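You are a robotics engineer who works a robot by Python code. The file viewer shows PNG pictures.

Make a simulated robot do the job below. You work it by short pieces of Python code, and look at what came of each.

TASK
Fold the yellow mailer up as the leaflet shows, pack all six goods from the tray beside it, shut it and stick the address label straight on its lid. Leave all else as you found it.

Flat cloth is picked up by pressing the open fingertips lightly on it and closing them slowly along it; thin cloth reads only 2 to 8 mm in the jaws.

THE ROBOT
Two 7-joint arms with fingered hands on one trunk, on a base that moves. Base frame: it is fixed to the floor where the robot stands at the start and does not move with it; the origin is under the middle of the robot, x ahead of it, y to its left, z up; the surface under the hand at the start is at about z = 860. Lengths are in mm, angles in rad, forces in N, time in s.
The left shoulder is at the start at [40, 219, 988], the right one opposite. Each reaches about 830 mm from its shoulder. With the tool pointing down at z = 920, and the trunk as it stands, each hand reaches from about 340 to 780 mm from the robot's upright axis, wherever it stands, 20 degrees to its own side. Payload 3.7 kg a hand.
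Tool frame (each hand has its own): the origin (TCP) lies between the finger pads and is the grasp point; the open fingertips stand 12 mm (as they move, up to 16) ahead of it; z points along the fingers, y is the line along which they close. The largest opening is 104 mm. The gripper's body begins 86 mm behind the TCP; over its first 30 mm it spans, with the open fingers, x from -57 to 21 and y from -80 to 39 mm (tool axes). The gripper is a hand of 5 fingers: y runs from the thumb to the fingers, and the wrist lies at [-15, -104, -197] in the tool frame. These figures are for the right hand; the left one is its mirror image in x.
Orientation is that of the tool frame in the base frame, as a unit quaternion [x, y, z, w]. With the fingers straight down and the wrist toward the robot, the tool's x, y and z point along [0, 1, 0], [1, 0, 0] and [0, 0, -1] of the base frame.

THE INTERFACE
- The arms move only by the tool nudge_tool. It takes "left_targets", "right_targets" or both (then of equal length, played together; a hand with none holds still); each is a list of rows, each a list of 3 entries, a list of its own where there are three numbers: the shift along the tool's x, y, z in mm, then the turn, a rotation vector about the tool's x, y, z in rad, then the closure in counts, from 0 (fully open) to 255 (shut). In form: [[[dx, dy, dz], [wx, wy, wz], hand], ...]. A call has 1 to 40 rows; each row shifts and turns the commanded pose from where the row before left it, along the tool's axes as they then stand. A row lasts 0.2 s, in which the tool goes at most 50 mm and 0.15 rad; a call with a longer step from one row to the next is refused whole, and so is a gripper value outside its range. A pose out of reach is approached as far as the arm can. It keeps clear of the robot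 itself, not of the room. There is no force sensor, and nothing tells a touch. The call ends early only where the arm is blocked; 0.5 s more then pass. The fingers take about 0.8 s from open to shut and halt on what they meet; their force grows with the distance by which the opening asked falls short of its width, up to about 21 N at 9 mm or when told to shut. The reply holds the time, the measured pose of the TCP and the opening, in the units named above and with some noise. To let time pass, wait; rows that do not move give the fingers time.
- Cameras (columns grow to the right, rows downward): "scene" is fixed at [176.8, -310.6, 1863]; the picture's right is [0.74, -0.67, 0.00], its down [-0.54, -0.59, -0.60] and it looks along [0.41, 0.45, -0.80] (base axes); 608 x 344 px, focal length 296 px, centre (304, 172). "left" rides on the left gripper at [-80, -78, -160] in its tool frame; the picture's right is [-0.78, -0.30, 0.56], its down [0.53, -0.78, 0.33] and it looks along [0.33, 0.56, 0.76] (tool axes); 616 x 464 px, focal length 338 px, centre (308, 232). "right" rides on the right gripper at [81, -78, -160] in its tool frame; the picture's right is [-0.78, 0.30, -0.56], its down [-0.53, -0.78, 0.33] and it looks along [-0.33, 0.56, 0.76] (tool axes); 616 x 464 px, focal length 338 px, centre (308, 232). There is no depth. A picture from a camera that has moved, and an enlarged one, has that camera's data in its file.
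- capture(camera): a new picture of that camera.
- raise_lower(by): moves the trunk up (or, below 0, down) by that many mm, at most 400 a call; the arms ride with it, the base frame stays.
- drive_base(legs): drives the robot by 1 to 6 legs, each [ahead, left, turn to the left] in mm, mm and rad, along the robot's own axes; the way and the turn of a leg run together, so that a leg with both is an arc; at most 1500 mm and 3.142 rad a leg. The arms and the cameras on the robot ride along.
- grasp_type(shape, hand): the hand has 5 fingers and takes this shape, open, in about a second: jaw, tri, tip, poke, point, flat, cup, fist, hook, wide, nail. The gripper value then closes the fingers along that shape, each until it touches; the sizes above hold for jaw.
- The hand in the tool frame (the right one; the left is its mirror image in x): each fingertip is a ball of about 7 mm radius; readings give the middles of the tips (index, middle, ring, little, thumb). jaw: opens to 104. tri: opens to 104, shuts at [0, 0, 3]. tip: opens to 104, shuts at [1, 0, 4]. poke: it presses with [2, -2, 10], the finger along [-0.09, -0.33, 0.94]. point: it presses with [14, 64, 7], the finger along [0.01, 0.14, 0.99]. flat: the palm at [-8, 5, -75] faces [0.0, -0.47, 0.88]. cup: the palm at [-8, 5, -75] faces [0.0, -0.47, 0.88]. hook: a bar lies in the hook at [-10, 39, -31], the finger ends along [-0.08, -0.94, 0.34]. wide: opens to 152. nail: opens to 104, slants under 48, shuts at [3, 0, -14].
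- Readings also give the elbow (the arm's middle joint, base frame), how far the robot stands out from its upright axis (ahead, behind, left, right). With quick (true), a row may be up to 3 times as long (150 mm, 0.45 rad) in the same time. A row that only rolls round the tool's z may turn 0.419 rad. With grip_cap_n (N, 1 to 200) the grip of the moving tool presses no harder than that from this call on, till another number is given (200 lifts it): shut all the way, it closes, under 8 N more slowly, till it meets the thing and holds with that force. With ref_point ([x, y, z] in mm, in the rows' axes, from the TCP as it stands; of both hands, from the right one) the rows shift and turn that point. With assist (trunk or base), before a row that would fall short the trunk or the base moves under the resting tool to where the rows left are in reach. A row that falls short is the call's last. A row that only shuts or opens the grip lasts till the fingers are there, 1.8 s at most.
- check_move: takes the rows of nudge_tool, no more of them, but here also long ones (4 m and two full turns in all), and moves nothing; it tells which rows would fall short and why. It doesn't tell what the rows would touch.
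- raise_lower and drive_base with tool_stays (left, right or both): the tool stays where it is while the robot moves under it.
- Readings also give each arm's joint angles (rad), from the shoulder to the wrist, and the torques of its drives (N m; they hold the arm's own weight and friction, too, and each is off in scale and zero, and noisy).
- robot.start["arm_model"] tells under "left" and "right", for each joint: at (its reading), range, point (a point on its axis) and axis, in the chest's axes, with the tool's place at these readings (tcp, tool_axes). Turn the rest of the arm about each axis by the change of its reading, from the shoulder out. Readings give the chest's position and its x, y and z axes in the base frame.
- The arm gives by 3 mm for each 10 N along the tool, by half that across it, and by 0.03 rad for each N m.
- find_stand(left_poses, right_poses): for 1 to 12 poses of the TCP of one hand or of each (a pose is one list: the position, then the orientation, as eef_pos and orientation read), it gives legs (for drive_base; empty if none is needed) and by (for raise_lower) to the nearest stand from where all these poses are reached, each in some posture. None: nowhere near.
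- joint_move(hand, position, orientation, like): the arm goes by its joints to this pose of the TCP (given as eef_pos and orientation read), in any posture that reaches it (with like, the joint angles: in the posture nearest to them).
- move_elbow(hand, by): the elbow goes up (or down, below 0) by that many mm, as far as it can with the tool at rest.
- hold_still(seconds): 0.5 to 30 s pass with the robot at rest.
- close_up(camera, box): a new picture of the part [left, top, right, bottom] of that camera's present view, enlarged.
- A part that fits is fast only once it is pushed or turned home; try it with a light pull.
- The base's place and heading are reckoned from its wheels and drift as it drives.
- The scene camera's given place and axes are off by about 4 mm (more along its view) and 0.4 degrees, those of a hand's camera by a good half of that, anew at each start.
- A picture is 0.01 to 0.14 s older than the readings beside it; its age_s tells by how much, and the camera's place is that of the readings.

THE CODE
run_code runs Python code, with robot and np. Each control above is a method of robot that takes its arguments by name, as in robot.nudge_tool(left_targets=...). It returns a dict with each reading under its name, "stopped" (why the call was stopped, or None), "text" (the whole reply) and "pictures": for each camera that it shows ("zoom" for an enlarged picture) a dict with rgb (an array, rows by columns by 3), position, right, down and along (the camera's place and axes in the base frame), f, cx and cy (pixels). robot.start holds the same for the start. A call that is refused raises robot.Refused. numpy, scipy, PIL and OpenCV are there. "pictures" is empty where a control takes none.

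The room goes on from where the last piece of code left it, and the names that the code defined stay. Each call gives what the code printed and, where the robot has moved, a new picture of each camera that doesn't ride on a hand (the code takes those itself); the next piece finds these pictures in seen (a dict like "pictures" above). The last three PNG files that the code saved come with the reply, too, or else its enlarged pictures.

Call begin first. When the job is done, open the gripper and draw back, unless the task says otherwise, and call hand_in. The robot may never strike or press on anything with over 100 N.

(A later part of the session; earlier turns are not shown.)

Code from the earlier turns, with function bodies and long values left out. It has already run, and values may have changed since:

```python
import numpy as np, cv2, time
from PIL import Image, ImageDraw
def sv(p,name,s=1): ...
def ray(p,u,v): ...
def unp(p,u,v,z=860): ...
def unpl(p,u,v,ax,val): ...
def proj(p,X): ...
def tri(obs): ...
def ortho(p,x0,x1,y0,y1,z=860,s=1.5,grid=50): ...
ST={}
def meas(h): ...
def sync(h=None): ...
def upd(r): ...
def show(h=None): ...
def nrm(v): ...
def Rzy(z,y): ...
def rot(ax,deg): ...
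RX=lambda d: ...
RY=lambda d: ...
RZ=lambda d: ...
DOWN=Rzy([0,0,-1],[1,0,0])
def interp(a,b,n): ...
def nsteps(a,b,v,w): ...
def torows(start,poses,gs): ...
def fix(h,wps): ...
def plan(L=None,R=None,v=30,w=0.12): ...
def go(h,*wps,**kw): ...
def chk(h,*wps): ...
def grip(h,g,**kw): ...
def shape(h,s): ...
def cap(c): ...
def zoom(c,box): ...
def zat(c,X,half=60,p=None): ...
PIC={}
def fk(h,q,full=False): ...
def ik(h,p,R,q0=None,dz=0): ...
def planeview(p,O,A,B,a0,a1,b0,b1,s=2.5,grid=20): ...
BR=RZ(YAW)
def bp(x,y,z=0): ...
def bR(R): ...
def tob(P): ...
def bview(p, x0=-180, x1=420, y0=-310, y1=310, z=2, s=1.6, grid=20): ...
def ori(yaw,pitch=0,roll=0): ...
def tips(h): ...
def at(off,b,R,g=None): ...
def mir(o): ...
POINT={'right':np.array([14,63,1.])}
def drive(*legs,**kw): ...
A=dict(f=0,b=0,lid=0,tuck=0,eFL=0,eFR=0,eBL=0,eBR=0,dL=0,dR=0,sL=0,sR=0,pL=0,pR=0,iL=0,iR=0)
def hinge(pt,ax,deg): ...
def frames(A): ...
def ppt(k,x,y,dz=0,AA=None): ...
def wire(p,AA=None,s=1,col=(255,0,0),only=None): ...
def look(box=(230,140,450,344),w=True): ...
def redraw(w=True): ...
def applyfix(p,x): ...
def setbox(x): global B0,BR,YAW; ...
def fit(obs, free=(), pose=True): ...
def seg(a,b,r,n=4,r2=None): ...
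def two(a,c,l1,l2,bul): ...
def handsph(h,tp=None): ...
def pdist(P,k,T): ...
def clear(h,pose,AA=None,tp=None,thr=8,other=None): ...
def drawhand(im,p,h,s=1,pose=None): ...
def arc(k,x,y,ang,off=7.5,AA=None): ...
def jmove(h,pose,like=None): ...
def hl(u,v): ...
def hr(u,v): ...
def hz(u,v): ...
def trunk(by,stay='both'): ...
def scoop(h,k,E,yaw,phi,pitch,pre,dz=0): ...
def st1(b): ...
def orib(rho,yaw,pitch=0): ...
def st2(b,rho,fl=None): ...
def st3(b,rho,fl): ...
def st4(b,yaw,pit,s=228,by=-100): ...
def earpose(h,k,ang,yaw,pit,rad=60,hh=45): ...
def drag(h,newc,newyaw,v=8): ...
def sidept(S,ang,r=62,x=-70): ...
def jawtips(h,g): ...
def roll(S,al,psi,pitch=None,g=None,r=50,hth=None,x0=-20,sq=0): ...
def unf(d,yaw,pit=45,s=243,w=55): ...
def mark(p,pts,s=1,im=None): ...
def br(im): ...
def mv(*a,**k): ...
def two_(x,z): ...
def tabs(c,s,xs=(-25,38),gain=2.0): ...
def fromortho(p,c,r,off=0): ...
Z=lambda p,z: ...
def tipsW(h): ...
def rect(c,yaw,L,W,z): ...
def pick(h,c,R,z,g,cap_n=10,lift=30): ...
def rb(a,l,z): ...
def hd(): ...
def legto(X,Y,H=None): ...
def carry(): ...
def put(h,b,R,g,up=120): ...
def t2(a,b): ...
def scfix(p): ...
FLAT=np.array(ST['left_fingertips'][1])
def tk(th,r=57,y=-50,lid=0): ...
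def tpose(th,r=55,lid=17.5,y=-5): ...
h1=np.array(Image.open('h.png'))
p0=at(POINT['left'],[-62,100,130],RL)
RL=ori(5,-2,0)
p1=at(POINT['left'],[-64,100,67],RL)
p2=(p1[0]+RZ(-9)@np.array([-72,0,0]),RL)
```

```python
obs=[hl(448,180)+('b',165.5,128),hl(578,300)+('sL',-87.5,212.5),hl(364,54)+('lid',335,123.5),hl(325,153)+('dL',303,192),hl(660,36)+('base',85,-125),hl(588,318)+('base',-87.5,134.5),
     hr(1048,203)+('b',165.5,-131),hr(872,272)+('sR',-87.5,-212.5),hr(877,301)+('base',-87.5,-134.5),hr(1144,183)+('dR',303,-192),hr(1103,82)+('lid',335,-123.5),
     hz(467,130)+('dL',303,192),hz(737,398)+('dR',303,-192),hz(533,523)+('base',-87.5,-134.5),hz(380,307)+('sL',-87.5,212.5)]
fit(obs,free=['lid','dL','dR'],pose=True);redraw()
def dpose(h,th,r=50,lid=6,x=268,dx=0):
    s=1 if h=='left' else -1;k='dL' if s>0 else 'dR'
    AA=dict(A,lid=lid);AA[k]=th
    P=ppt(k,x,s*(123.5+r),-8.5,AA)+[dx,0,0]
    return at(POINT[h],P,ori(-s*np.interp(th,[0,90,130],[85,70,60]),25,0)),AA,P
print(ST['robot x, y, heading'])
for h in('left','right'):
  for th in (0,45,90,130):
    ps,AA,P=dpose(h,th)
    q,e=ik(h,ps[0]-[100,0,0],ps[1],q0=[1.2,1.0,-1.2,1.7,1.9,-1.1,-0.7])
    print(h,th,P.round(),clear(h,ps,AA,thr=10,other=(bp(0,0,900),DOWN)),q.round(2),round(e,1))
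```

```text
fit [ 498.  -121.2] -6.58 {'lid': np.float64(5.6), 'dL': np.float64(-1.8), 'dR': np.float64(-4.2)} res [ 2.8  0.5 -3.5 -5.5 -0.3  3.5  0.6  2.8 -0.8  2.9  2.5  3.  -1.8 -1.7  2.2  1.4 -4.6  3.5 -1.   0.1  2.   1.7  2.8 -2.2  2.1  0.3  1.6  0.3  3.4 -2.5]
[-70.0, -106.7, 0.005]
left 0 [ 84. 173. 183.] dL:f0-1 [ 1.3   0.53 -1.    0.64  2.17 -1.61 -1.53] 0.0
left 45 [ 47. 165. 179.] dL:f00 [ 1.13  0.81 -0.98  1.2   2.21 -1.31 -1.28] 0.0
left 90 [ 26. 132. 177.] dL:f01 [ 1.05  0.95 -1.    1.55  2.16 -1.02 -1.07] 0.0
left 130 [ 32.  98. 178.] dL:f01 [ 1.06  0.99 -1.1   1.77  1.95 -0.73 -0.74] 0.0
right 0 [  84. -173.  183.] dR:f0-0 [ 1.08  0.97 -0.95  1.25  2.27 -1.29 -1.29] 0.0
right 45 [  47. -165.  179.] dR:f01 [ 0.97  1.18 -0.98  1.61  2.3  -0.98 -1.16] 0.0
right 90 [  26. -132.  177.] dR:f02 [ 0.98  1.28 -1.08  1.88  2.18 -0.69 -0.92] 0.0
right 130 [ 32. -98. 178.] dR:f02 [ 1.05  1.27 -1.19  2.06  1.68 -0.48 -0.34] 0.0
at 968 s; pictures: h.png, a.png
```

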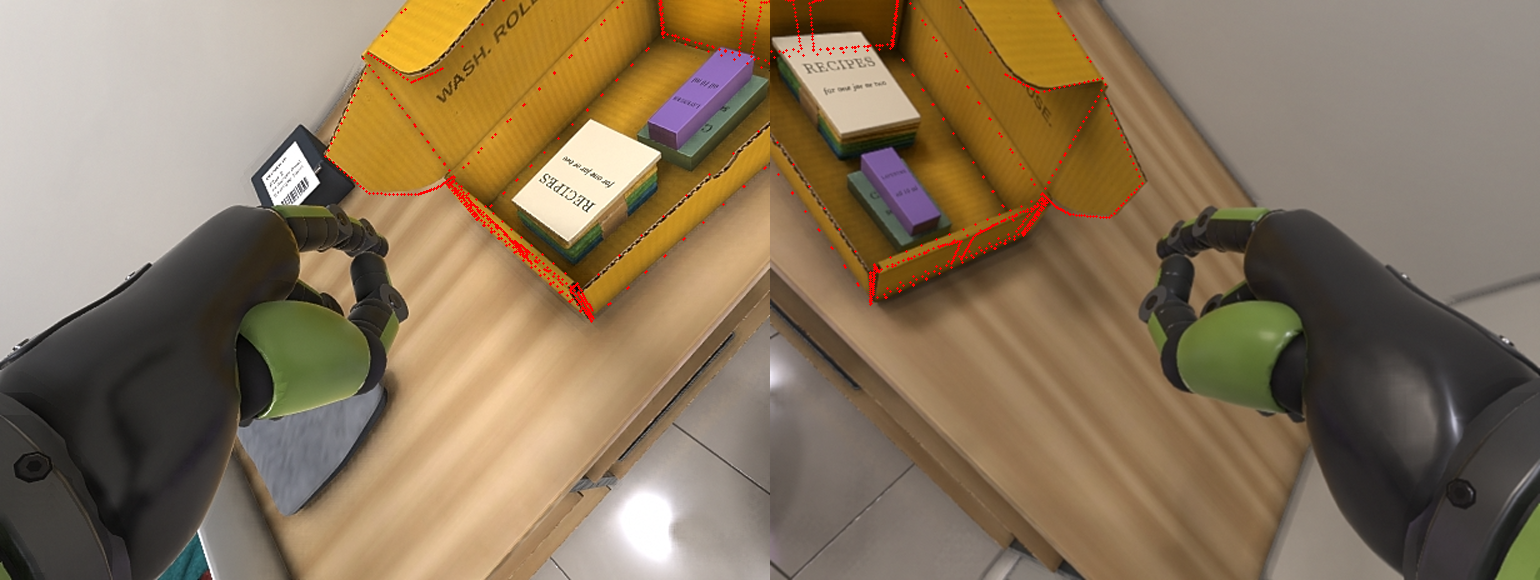

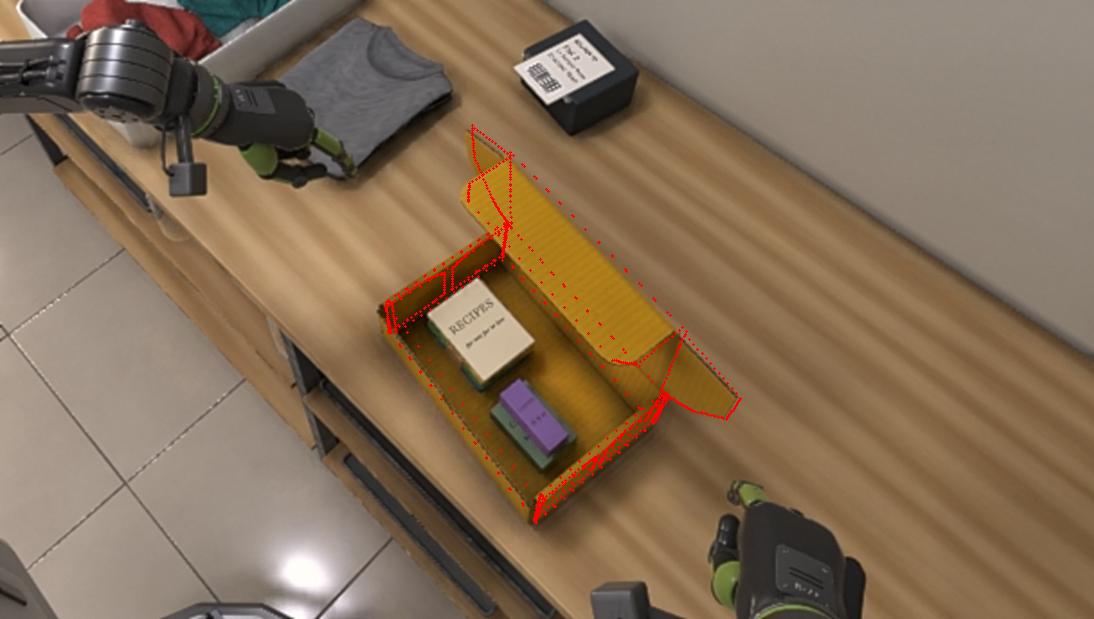

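```python
mv(L=[([430,240,1120],RZ(-45)@RY(-15)@DOWN)],R=[([430,-450,1120],RZ(45)@RY(-15)@DOWN)],v=30)
drive(legto(31,-67,-0.115))
show();look(box=(230,130,450,334))
```

```text
left p [ 428.4  237.6 1121.7] err [-1.6 -2.4  1.7] rot [ 0.003  0.001 -0.001] w 0.2 q [ 1.45  1.35 -1.18  1.66  2.   -1.05 -0.55] el [  54.  419. 1205.]
right p [ 430.7 -450.2 1120.9] err [ 0.7 -0.2  0.9] rot [-0.    -0.002  0.003] w 96.1 q [ 1.3   1.36 -1.    1.66  1.98 -1.08 -0.55] el [  60. -630. 1196.]
base [32.7, -67.6, -0.106]
left p [ 567.6  210.2 1119.9] err [0. 0. 0.] rot [0. 0. 0.] w 0.2 q [ 1.45  1.35 -1.18  1.67  2.   -1.05 -0.54] el [ 214.  438. 1206.]
right p [ 488.3 -472.8 1122.2] err [0. 0. 0.] rot [0. 0. 0.] w 96.1 q [ 1.3   1.36 -1.    1.66  1.98 -1.08 -0.55] el [ 100. -606. 1197.]
at 972 s; pictures: scene, h.png, a.png
```

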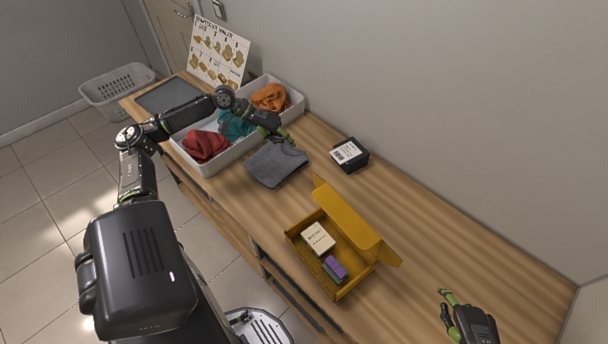

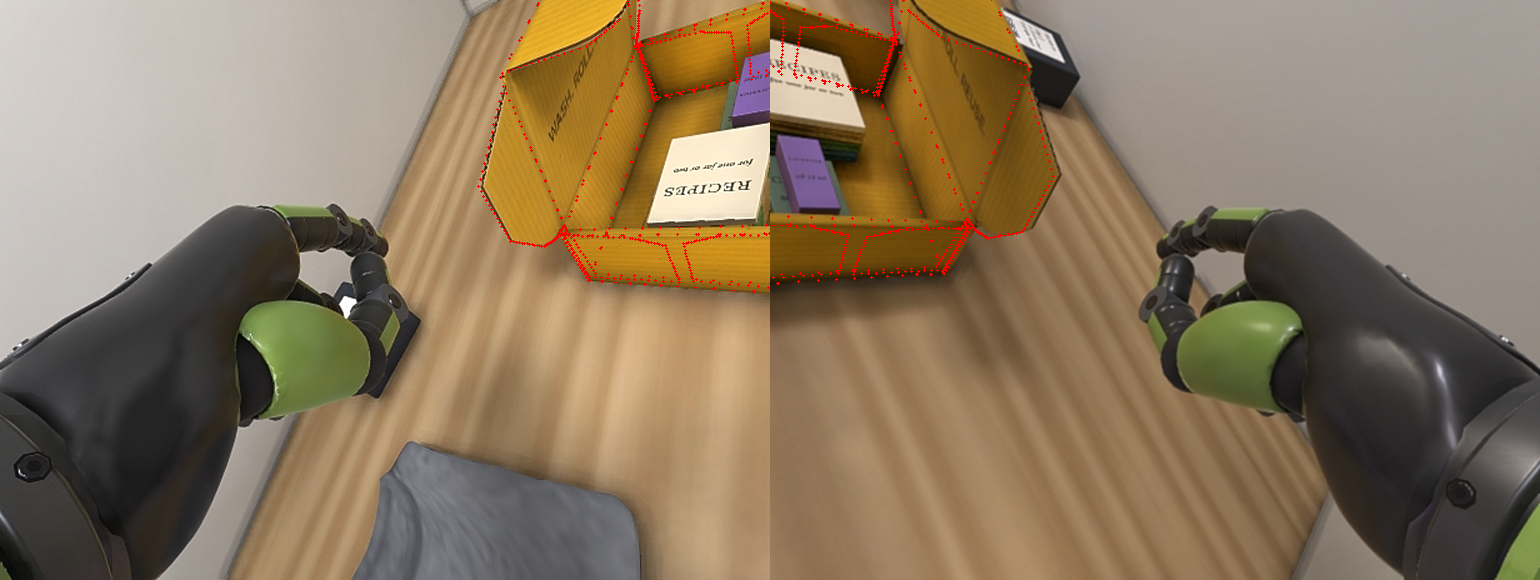

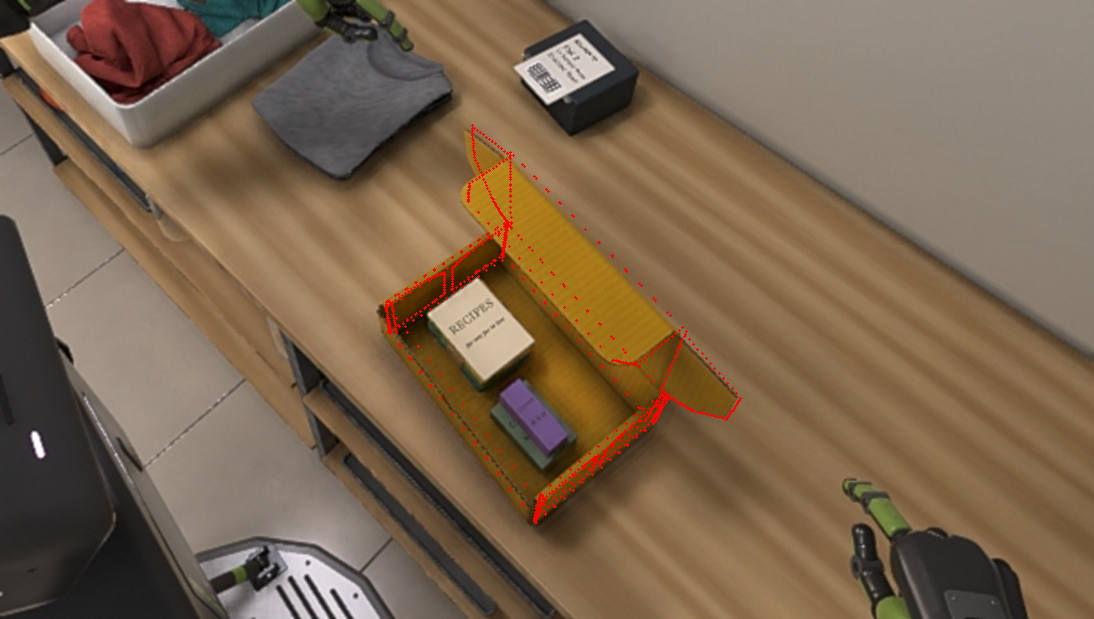

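```python
A['lid']=5.6
W={h:[dpose(h,0,r=115,dx=22)[0],dpose(h,0,r=48,dx=14)[0]] for h in('left','right')}
for h in W: print(chk(h,*W[h]))
mv(L=W['left'][:1],R=W['right'][:1],v=25,quiet=True)
mv(L=W['left'][1:],R=W['right'][1:],v=12)
seq=[(0,48,6),(15,48,8),(30,48,11),(45,48,13)]
mv(L=[dpose('left',t,r,l)[0] for t,r,l in seq],R=[dpose('right',t,r,l)[0] for t,r,l in seq],v=8)
A.update(dL=45,dR=45,lid=13)
look(box=(230,130,450,334))
```

```text
every row is in reach
left fingertips at the last pose, as now bent (base frame): [[614.0, 38.0, 1044.0], [641.0, 126.0, 1066.0], [656.0, 130.0, 1070.0], [668.0, 130.0, 1074.0], [611.0, 79.0, 1055.0]]
every row is in reach
right fingertips at the last pose, as now bent (base frame): [[576.0, -305.0, 1041.0], [581.0, -396.0, 1063.0], [595.0, -403.0, 1068.0], [607.0, -408.0, 1071.0], [564.0, -344.0, 1052.0]]
left p [ 629.7   96.  1016.3] err [-0.6  1.   0.5] rot [-0.003 -0.    -0.001] w 0.2 q [ 1.29  0.74 -1.14  0.89  2.33 -1.43 -1.44] el [ 356.  315. 1144.]
right p [ 579.  -364.4 1015.6] err [ 1.5 -1.3  0.4] rot [ 0.003 -0.001  0.001] w 96.1 q [ 1.22  0.73 -1.    0.91  2.23 -1.46 -1.41] el [ 264. -515. 1135.]
left p [ 560.5   95.6 1007.6] err [0.3 0.1 1.1] rot [ 0.     0.004 -0.002] w 0.2 q [ 1.13  1.05 -1.14  1.46  2.35 -1.09 -1.25] el [ 286.  389. 1142.]
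right p [ 508.9 -348.2 1005.7] err [-0.1 -0.5 -0.2] rot [ 0.002  0.002 -0.004] w 96.1 q [ 1.02  1.04 -0.98  1.49  2.27 -1.11 -1.2 ] el [ 172. -574. 1125.]
at 979 s; pictures: scene, h.png, a.png
```

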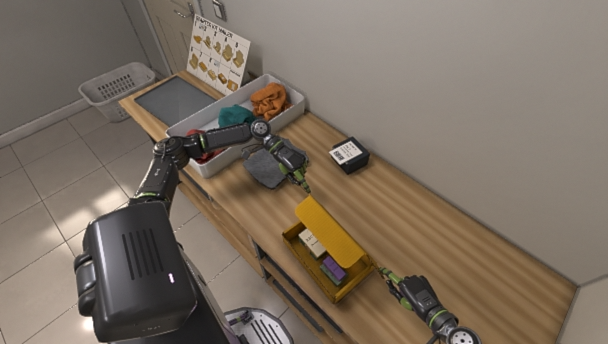

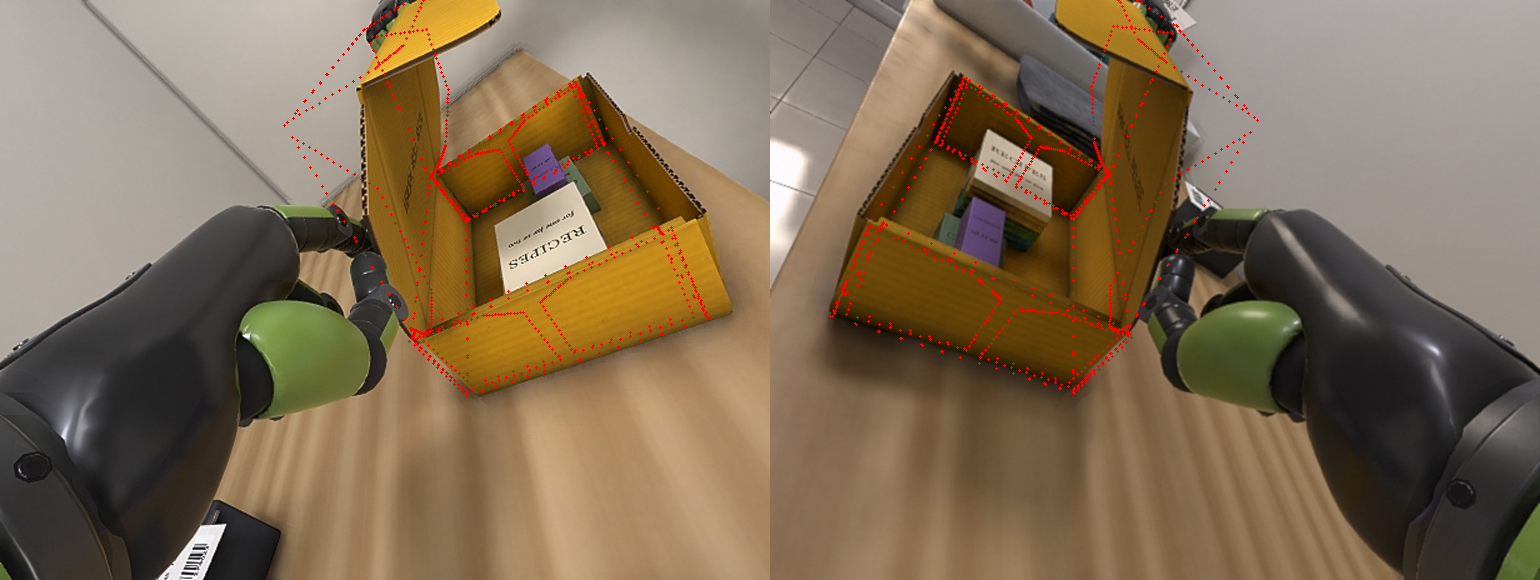

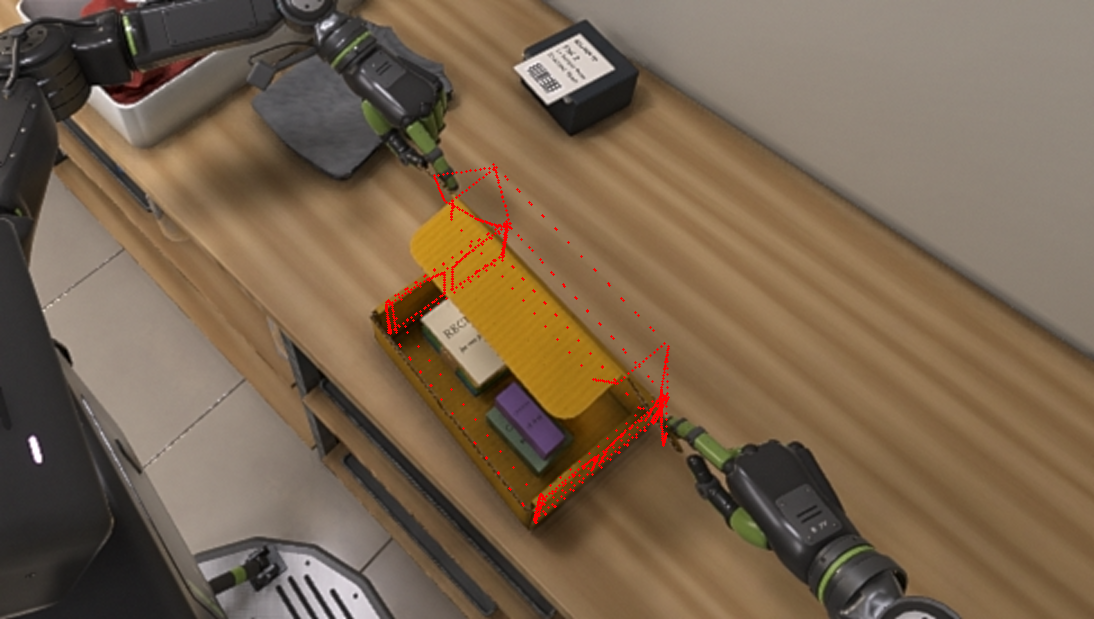

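```python
seq=[(20,48,10),(0,48,4)]
mv(L=[dpose('left',t,r,l)[0] for t,r,l in seq],R=[dpose('right',t,r,l)[0] for t,r,l in seq],v=10,quiet=True)
mv(L=[dpose('left',0,r=130,dx=10)[0]],R=[dpose('right',0,r=130,dx=10)[0]],v=20,quiet=True)
shape('left','flat');shape('right','flat')
FL={h:np.array(ST[h+'_fingertips'][1]) for h in('left','right')};print(FL,ST['right_fingertips'])
def clap(h,al,dn=15):
    s=1 if h=='left' else -1;a=np.radians(al);b=np.radians(dn)
    d=np.array([np.cos(a)*np.cos(b),-s*np.sin(a)*np.cos(b),-np.sin(b)]);n=np.array([-np.sin(a),-s*np.cos(a),0])
    f=np.array([0,.749,.663]);pn=np.array([0,-.663,.749])
    return BR@np.stack([np.cross(d,n),d,n],1)@np.stack([np.cross(f,pn),f,pn],1).T
def orth(R):
    U,_,V=np.linalg.svd(R);return U@V
for h,s in(('left',1),('right',-1)):
  for back in (0,90):
    for P in ([107,s*190,185],[40,s*99,175]):
        ps=at(FL[h],P,orth(clap(h,40)))
        q,e=ik(h,ps[0]+BR@[back,0,0],ps[1]);print(h,back,q.round(2),round(e,1))
A.update(dL=0,dR=0,lid=8)
look(box=(230,130,450,334))
```

```text
{'left': array([ 10.6, 106. , -19.6]), 'right': array([-11. ,  98.1, -12.3])} [[11.9, 94.8, -23.3], [-11.0, 98.1, -12.3], [-31.7, 90.0, -14.3], [-55.5, 66.6, -27.1], [41.8, 56.3, -47.5]]
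left 0 [ 0.68  1.26 -0.86  1.99  2.18 -0.34  0.69] 0.0
left 0 [ 0.08  0.44 -0.04  2.31  1.14 -1.07  1.21] 0.1
left 90 [ 0.92  1.02 -0.97  1.62  2.18 -0.5   0.64] 0.0
left 90 [ 0.35  0.43 -0.16  1.98  1.19 -1.01  1.13] 0.0
right 0 [ 0.48  1.18 -0.58  1.97  1.99 -0.45  0.83] 0.0
right 0 [ 0.09  0.22  0.09  2.29  1.1  -1.28  1.09] 0.0
right 90 [ 0.87  1.   -0.9   1.6   2.14 -0.54  0.66] 0.0
right 90 [ 0.39  0.58 -0.29  1.97  1.25 -0.86  1.19] 0.0
at 985 s; pictures: scene, h.png, a.png
```

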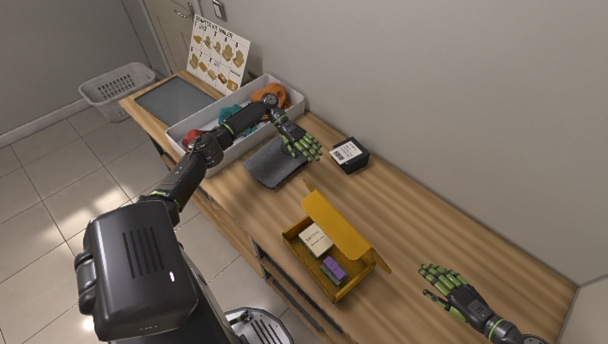

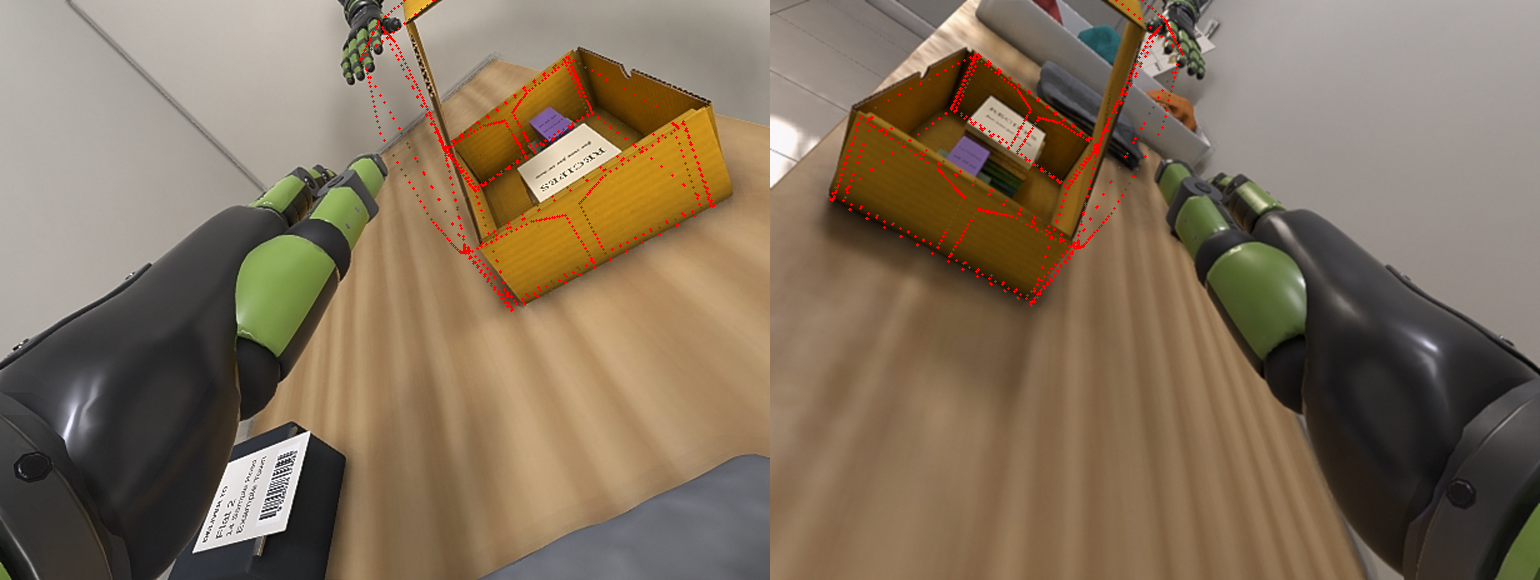

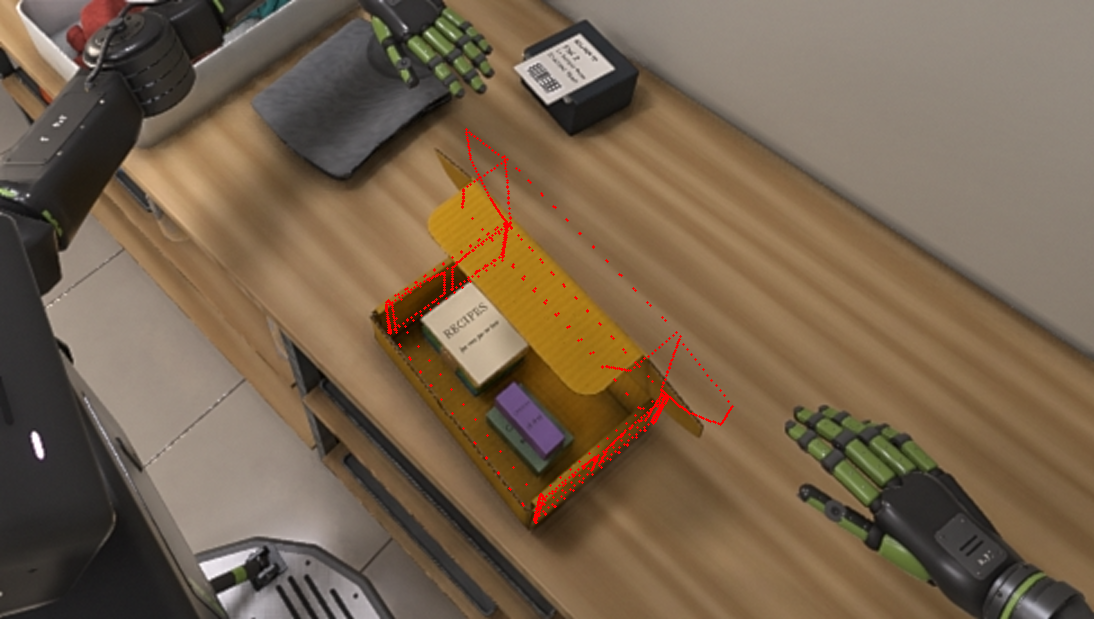

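```python
obs=[hl(478,243)+('b',165.5,130),hl(706,104)+('sL',-87.5,212.5),hl(732,195)+('base',-87.5,134.5),hl(523,303)+('base',87.5,134.5),hl(406,21)+('lid',335,123.5),hl(577,48)+('sR',-87.5,-212.5),
     hr(1073,238)+('b',165.5,-131),hr(853,112)+('sR',-87.5,-212.5),hr(829,197)+('base',-87.5,-134.5),hr(1030,299)+('base',87.5,-134.5),hr(1143,27)+('lid',335,-123.5),hr(967,48)+('sL',-87.5,212.5),
     hz(436,149)+('dL',303,192),hz(703,427)+('dR',303,-192),hz(531,529)+('base',-87.5,-134.5),hz(373,314)+('sL',-87.5,212.5),hz(645,355)+('lid',335,-123.5)]
fit(obs,free=['lid','dL','dR'],pose=True)
drive([-80,0,0])
FL={h:np.array(ST[h+'_fingertips'][1]) for h in('left','right')};print(FL)
def cpose(h,th,lid,al=40,ext=22,x=272,off=0):
    s=1 if h=='left' else -1;k='dL' if s>0 else 'dR';AA=dict(A,lid=lid);AA[k]=th
    R=orth(clap(h,al,10));d=BR.T@R@[0,.749,.663];n=BR.T@R@[0,-.663,.749]
    T=ppt(k,x,s*192,0,AA);P=T+ext*d-(8+off)*n
    return at(FL[h],P,R),AA,P
for h in('left','right'):
    for th,l in((0,A['lid']),(25,25),(50,25)):
        ps,AA,P=cpose(h,th,l);print(h,th,P.round(),clear(h,ps,AA,thr=12,other=(bp(0,0,900),DOWN)),ik(h,*ps)[0].round(2))
    print(chk(h,cpose(h,0,A['lid'],off=60)[0],cpose(h,0,A['lid'],off=10)[0]))
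```

```text
fit [ 488.4 -117.9] -4.75 {'lid': np.float64(16.4), 'dL': np.float64(3.5), 'dR': np.float64(7.2)} res [ 2.7  1.9 -1.2  4.4  2.2  0.6  2.7  3.2  3.7  3.6 -5.3  4.9 -1.6  1.8  0.2 -0.3 -6.  -0.7 -2.6  0.5 -0.1  1.  -0.3 -1.9 -0.3 -0.3 -0.2 -0.3  0.7 -0.9  1.7
 -2.3  4.2  0. ]
base [-48.0, -62.6, -0.106]
{'left': array([ 10.6, 106. , -19.6]), 'right': array([-11.5, 106.4, -18.3])}
left 0 [ 78. 184. 179.] dL:f2-6 [ 0.72  1.17 -0.95  1.87  2.45 -0.28  0.35]
left 25 [ 37. 178. 161.] dL:f2-6 [ 0.64  1.25 -0.99  2.    2.79 -0.18 -0.01]
left 50 [ 16. 160. 151.] dL:f2-6 [ 0.57  1.25 -0.97  2.08  2.86 -0.1  -0.13]
every row is in reach
left fingertips at the last pose, as now bent (base frame): [[583.0, 69.0, 1063.0], [589.0, 65.0, 1038.0], [578.0, 73.0, 1019.0], [555.0, 89.0, 1001.0], [548.0, 89.0, 1099.0]]
right 0 [  78. -184.  179.] dR:f2-7 [ 0.68  1.1  -0.84  1.8   2.35 -0.4   0.42]
right 25 [  37. -178.  161.] dR:f2-4 [ 0.65  1.22 -0.95  1.94  2.67 -0.27  0.1 ]
right 50 [  16. -160.  151.] dR:f2-3 [ 0.66  1.24 -1.04  2.02  2.86 -0.18 -0.12]
every row is in reach
right fingertips at the last pose, as now bent (base frame): [[550.0, -318.0, 1064.0], [557.0, -316.0, 1040.0], [543.0, -318.0, 1021.0], [519.0, -334.0, 1002.0], [513.0, -333.0, 1100.0]]
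at 987 s; pictures: scene
```

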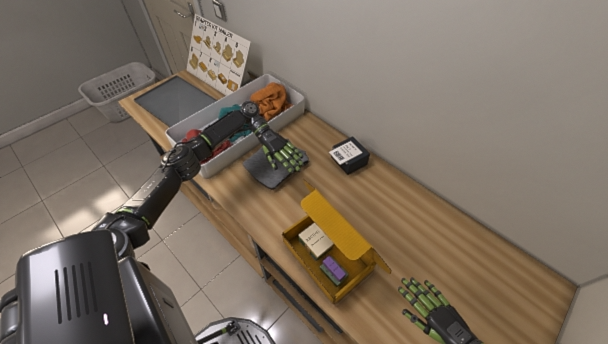

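```python
def clapR(h,al,lean=20,dn=0): return BR@RY(-lean)@BR.T@orth(clap(h,al,dn))
def cpose(h,th,lid,al=40,ext=24,x=274,off=0,lean=20):
    s=1 if h=='left' else -1;k='dL' if s>0 else 'dR';AA=dict(A,lid=lid);AA[k]=th
    R=clapR(h,al,lean);d=BR.T@R@[0,.749,.663];n=BR.T@R@[0,-.663,.749]
    T=ppt(k,x,s*192,0,AA);P=T+ext*d-(8+off)*n
    return at(FL[h],P,R),AA,P
def fpose(h,th,lid,r=47,al=45,x=272,lean=20):
    s=1 if h=='left' else -1;k='dL' if s>0 else 'dR';AA=dict(A,lid=lid);AA[k]=th
    P=ppt(k,x,s*(123.5+r),-8.5,AA);return at(FL[h],P,clapR(h,al,lean)),AA,P
for h in('left','right'):
    q=None
    for f,th,l in((cpose,3,16),(cpose,25,25),(cpose,50,25),(fpose,70,22),(fpose,100,18),(fpose,130,15)):
        ps,AA,P=f(h,th,l);q,e=ik(h,*ps,q0=q);print(h,th,P.round(),clear(h,ps,AA,thr=14,other=(bp(0,0,900),DOWN)),q.round(2),round(e,1),fk(h,q,True)[2][[3,5]].round().tolist())
print(clear('left',fpose('left',130,15)[0],dict(A,dL=130,dR=130,lid=15),other=fpose('right',130,15)[0]))
```

```text
Traceback (most recent call last):
  File "code148", line 13, in <module>
    ps,AA,P=f(h,th,l);q,e=ik(h,*ps,q0=q);print(h,th,P.round(),clear(h,ps,AA,thr=14,other=(bp(0,0,900),DOWN)),q.round(2),round(e,1),fk(h,q,True)[2][[3,5]].round().tolist())
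                          ~~^^^^^^^^^^^^
TypeError: ik() got multiple values for argument 'q0'
at 987 s; pictures: none, as the robot has not moved
```

```python
for h in('left','right'):
    q=None
    for f,th,l in((cpose,3,16),(cpose,25,25),(cpose,50,25),(fpose,70,22),(fpose,100,18),(fpose,130,15)):
        ps,AA,P=f(h,th,l);q,e=ik(h,*ps[:2],q0=q);print(h,th,P.round(),clear(h,ps,AA,thr=14,other=(bp(0,0,900),DOWN)),q.round(2),round(e,1),fk(h,q,True)[2][[3,5]].round().tolist())
print(clear('left',fpose('left',130,15)[0],dict(A,dL=130,dR=130,lid=15),other=fpose('right',130,15)[0]))
```

```text
left 3 [ 75. 183. 192.] dL:f32 [ 0.29  0.81 -0.48  1.62  2.86 -0.59 -0.67] 0.0 [[126.0, 364.0, 998.0], [393.0, 246.0, 974.0]]
left 25 [ 37. 176. 175.] dL:f21 [ 0.12  0.81 -0.4   1.73  2.86 -0.58 -0.74] 0.0 [[91.0, 369.0, 988.0], [354.0, 243.0, 957.0]]
left 50 [ 15. 158. 165.] dL:f2-4 [ 0.05  0.78 -0.39  1.79  2.85 -0.54 -0.78] 0.0 [[74.0, 365.0, 980.0], [331.0, 227.0, 947.0]]
left 70 [  8. 148. 164.] dL:f10 [ 0.1   0.83 -0.44  1.77  2.83 -0.61 -0.74] 0.0 [[85.0, 374.0, 991.0], [340.0, 233.0, 952.0]]
left 100 [  8. 124. 167.] dL:f10 [ 0.12  0.8  -0.48  1.81  2.81 -0.54 -0.74] 0.0 [[91.0, 366.0, 985.0], [338.0, 210.0, 955.0]]
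left 130 [ 19. 100. 173.] dL:f10 [ 0.2   0.76 -0.55  1.8   2.77 -0.48 -0.71] 0.0 [[107.0, 354.0, 980.0], [346.0, 185.0, 960.0]]
right 3 [  75. -183.  192.] dR:f12 [ 0.36  0.81 -0.53  1.56  2.86 -0.66 -0.65] 0.0 [[46.0, -516.0, 1002.0], [333.0, -462.0, 975.0]]
right 25 [  37. -176.  175.] dR:f2-2 [ 0.19  0.82 -0.45  1.67  2.86 -0.64 -0.71] 0.0 [[11.0, -516.0, 993.0], [295.0, -453.0, 958.0]]
right 50 [  15. -158.  165.] dR:f2-8 [ 0.11  0.8  -0.44  1.74  2.86 -0.6  -0.75] 0.0 [[-5.0, -510.0, 985.0], [275.0, -433.0, 948.0]]
right 70 [   8. -148.  164.] dR:f2-1 [ 0.16  0.84 -0.48  1.71  2.83 -0.67 -0.71] 0.0 [[3.0, -519.0, 995.0], [283.0, -441.0, 952.0]]
right 100 [   8. -124.  167.] dR:f10 [ 0.18  0.81 -0.52  1.75  2.81 -0.6  -0.71] 0.0 [[9.0, -513.0, 989.0], [285.0, -417.0, 955.0]]
right 130 [  19. -100.  173.] dR:f10 [ 0.25  0.77 -0.58  1.76  2.78 -0.54 -0.68] 0.0 [[26.0, -505.0, 984.0], [297.0, -394.0, 961.0]]
dL:f10
at 987 s; pictures: none, as the robot has not moved
```

```python
for al,lean in((40,20),(40,10),(45,5),(50,10)):
  for q0 in([0.35,0.43,-0.16,1.98,1.19,-1.01,1.13],[0.9,1.0,-1.0,1.6,2.1,-0.5,0.6],[0.6,1.0,-0.9,1.7,-0.3,0.5,2.5]):
    h='left';q=q0;out=[]
    for f,th,l in((cpose,3,16),(cpose,50,25),(fpose,130,15)):
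        ps,AA,P=f(h,th,l,al=al+(5 if f is fpose else 0),lean=lean);q,e=ik(h,*ps[:2],q0=q);out.append(q.round(2).tolist())
    print(al,lean,out,fk(h,q,True)[2][3].round())
show()
```

```text
40 20 [[0.2, 0.2, 0.24, 1.62, 1.81, -1.1, -0.06], [-0.0, 0.12, 0.25, 1.79, 1.81, -1.09, -0.11], [0.05, 0.1, 0.14, 1.8, 1.73, -1.07, -0.06]] [ 60. 182. 895.]
40 20 [[0.19, 0.6, -0.19, 1.62, 2.38, -0.71, -0.34], [-0.03, 0.57, -0.15, 1.79, 2.37, -0.67, -0.42], [0.09, 0.56, -0.29, 1.8, 2.29, -0.61, -0.35]] [ 82. 310. 940.]
40 20 [[0.34, 0.87, -0.59, 1.62, -0.1, 0.58, 2.33], [0.1, 0.86, -0.5, 1.8, -0.09, 0.53, 2.19], [0.26, 0.82, -0.66, 1.8, -0.16, 0.46, 2.26]] [118. 366. 995.]
40 10 [[0.19, 0.24, 0.22, 1.73, 1.67, -1.07, 0.26], [-0.02, 0.17, 0.23, 1.91, 1.67, -1.05, 0.21], [0.04, 0.14, 0.12, 1.92, 1.59, -1.04, 0.27]] [ 60. 194. 896.]
40 10 [[0.21, 0.75, -0.28, 1.73, 2.34, -0.56, -0.06], [-0.02, 0.72, -0.22, 1.91, 2.32, -0.5, -0.14], [0.13, 0.72, -0.4, 1.92, 2.24, -0.44, -0.04]] [ 93. 348. 970.]
40 10 [[0.4, 0.99, -0.68, 1.73, -0.08, 0.43, 2.52], [0.12, 0.97, -0.54, 1.91, -0.07, 0.37, 2.38], [0.33, 0.93, -0.73, 1.92, -0.13, 0.3, 2.45]] [ 126.  388. 1024.]
45 5 [[0.24, 0.34, 0.18, 1.7, 1.72, -1.12, 0.37], [0.02, 0.28, 0.2, 1.89, 1.71, -1.08, 0.34], [0.1, 0.25, 0.09, 1.9, 1.64, -1.08, 0.4]] [ 80. 226. 905.]
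45 5 [[0.3, 0.85, -0.37, 1.7, 2.41, -0.62, 0.02], [0.05, 0.85, -0.29, 1.89, 2.41, -0.53, -0.06], [0.23, 0.83, -0.47, 1.9, 2.32, -0.49, 0.05]] [113. 370. 998.]
45 5 [[0.55, 1.07, -0.83, 1.7, -0.09, 0.51, 2.68], [0.27, 1.08, -0.69, 1.89, -0.03, 0.42, 2.5], [0.48, 1.02, -0.87, 1.9, -0.12, 0.37, 2.62]] [ 143.  402. 1057.]
50 10 [[0.3, 0.3, 0.23, 1.58, 1.77, -1.28, 0.2], [0.08, 0.23, 0.26, 1.78, 1.76, -1.25, 0.18], [0.16, 0.21, 0.15, 1.78, 1.7, -1.25, 0.23]] [ 97. 211. 906.]
50 10 [[0.34, 0.81, -0.37, 1.58, 2.48, -0.8, -0.14], [0.1, 0.82, -0.3, 1.78, 2.49, -0.7, -0.22], [0.26, 0.79, -0.44, 1.78, 2.4, -0.68, -0.12]] [120. 360. 991.]
50 10 [[0.58, 1.02, -0.83, 1.58, -0.12, 0.69, 2.63], [0.33, 1.07, -0.74, 1.78, -0.05, 0.59, 2.45], [0.51, 1.0, -0.88, 1.78, -0.16, 0.55, 2.57]] [ 151.  396. 1054.]
left p [ 558.9  186.1 1017.2] err [0. 0. 0.] rot [0. 0. 0.] w 96.0 q [ 1.34  0.71 -1.12  0.54  2.3  -1.68 -1.63] el [ 286.  318. 1158.]
right p [ 487.6 -436.2 1014.2] err [0. 0. 0.] rot [0. 0. 0.] w 96.1 q [ 1.28  0.73 -0.96  0.6   2.19 -1.69 -1.59] el [ 192. -506. 1147.]
at 987 s; pictures: none, as the robot has not moved
```

```python
KW=dict(al=45,lean=8)
QC=[0.3,0.85,-0.37,1.7,2.41,-0.62,0.02]
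for h,s in(('left',1),('right',-1)):
    mid=at(FL[h],[30,s*290,240],ori(-s*55,30,0))
    go(h,mid,v=25,quiet=True)
    pre=at(FL[h],[50,s*280,215],clapR(h,45,8))
    q,e=ik(h,*pre[:2],q0=QC);print(q.round(2),e)
    jmove(h,pre[:2],like=q)
look(box=(230,130,450,334))
```

```text
[ 0.13  0.96 -0.09  1.62  2.57 -0.87 -0.07] 0.0007281985054009124
left p [ 452.6  153.  1070.7] err [-0.7  0.2  0.1] rot [-0.004 -0.001  0.   ] w 96.0 q [-1.07  2.07  0.22  1.63  1.07  1.14  1.92] el [ 194.  414. 1268.]
[ 0.25  0.95 -0.17  1.52  2.57 -0.95 -0.07] 0.0008927213042761949
right p [ 410.1 -379.9 1070.4] err [ 1.6  0.5 -1.1] rot [ 0.003  0.002 -0.001] w 96.1 q [ 1.8   1.21 -2.44  1.53  0.75  1.02  2.17] el [  66. -586. 1218.]
at 999 s; pictures: scene, h.png, a.png
```

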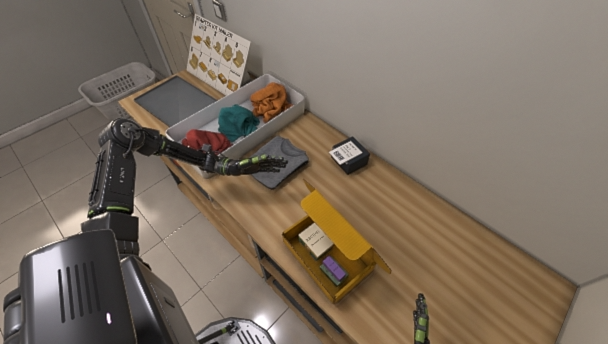

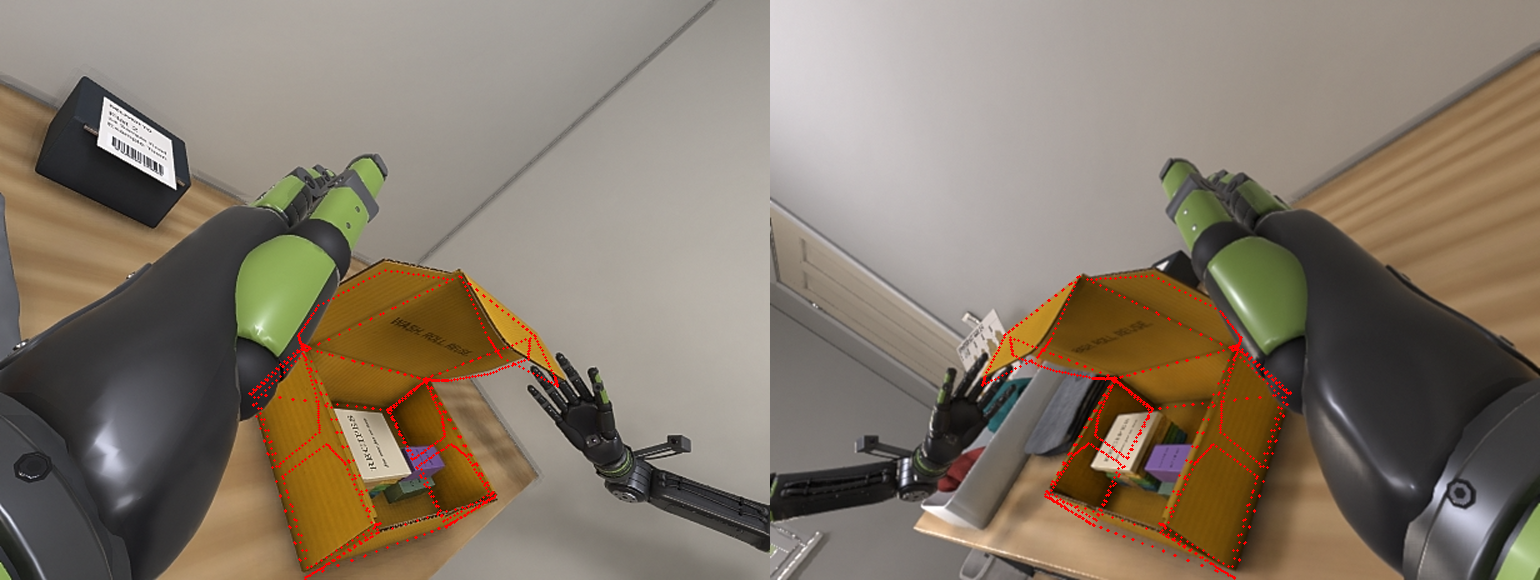

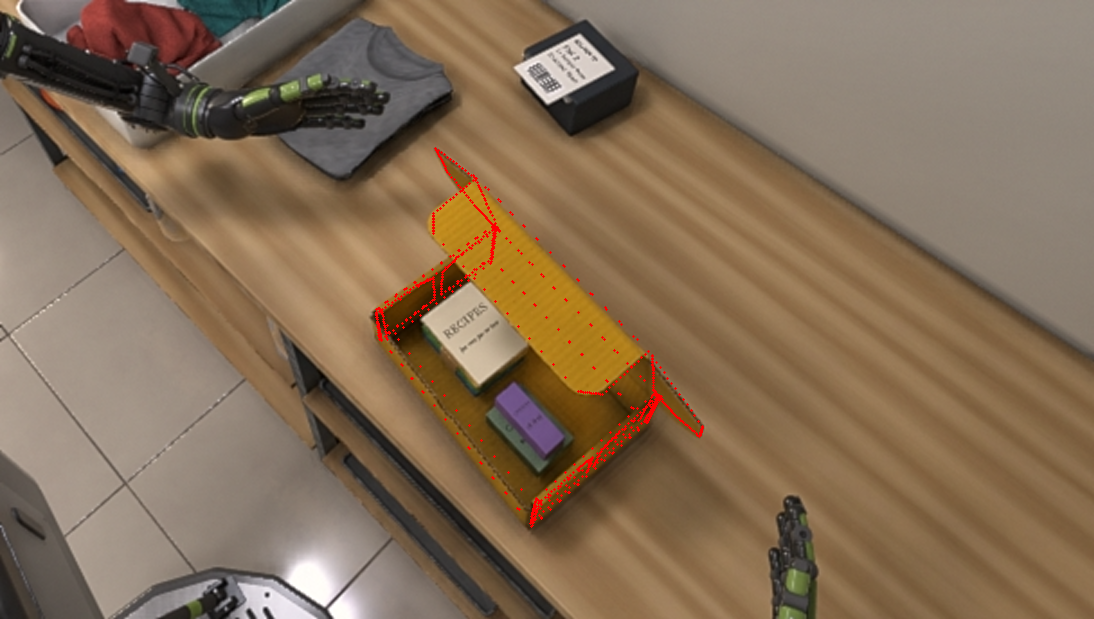

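```python
KF=dict(al=50,lean=8)
def path(h):
    return [cpose(h,4,16,off=25,**KW)[0],cpose(h,4,16,off=0,**KW)[0],cpose(h,15,22,**KW)[0],cpose(h,30,25,**KW)[0],cpose(h,45,25,**KW)[0],fpose(h,70,22,**KF)[0],fpose(h,100,18,**KF)[0],fpose(h,130,15,**KF)[0]]
for h in('left','right'): print(chk(h,*path(h)).split('\n')[0])
L=path('left');R=path('right')
mv(L=L[:1],R=R[:1],v=15)
mv(L=L[1:4],R=R[1:4],v=5)
A.update(dL=30,dR=30,lid=25)
look(box=(230,130,450,334))
```

```text
left hand would fall short: row 1, 2, 3, 4, 5, 6, 7, 8 (row 1: joint 1, 2 at its end (1 is at the shoulder); short by 25.0 mm and 0.0 rad; another posture of the arm reaches the last pose; with assist the robot looks for a place from which the rows are in reach)
every row is in reach
['left hand out of reach, approached as far as the arm can: row 6 (row 6: joint 1, 2 at its end (1 is at the shoulder); short by 14.0 mm and 0.0 rad)']
left p [ 477.5   91.6 1053.5] err [0. 0. 0.] rot [0. 0. 0.] w 96.0 q [-1.16  2.55 -0.04  1.62  1.58  1.46  1.74] el [ 285.  300. 1295.]
right p [ 450.8 -314.5 1048.3] err [0. 0. 0.] rot [0. 0. 0.] w 96.1 q [ 1.52  1.08 -2.13  1.52  0.8   0.87  2.07] el [ 111. -570. 1190.]
Traceback (most recent call last):
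  File "code152", line 6, in <module>
    mv(L=L[:1],R=R[:1],v=15)
    ~~^^^^^^^^^^^^^^^^^^^^^^
  File "code79", line 5, in mv
    if not ok: raise RuntimeError('move fell short')
               ^^^^^^^^^^^^^^^^^^^^^^^^^^^^^^^^^^^^^
RuntimeError: move fell short
at 1001 s; pictures: scene
```

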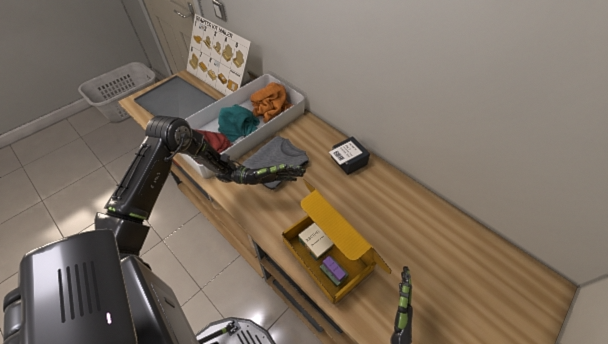

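```python
pre=at(FL['left'],[30,300,235],clapR('left',45,8))
go('left',pre,v=20)
q,e=ik('left',*pre[:2],q0=[1.5,1.08,-2.1,1.52,0.8,0.87,2.07]);print(q.round(2),e)
jmove('left',pre[:2],like=q)
print(chk('left',*path('left')).split('\n')[0])
look(box=(230,130,450,334))
```

```text
left p [ 435.4  176.5 1088.5] err [ 0.4  2.1 -2.1] rot [0.001 0.003 0.002] w 96.0 q [-0.88  2.21 -0.13  1.68  1.21  1.34  1.88] el [ 205.  388. 1316.]
[ 1.62  1.44 -2.11  1.68  0.52  0.89  2.3 ] 0.0015215725429795655
left p [ 435.   176.1 1088. ] err [ 0.   1.7 -2.6] rot [0.003 0.    0.   ] w 96.0 q [ 1.4   1.45 -1.86  1.68  0.47  0.88  2.33] el [ 109.  455. 1192.]
every row is in reach
at 1008 s; pictures: scene, h.png, a.png
```

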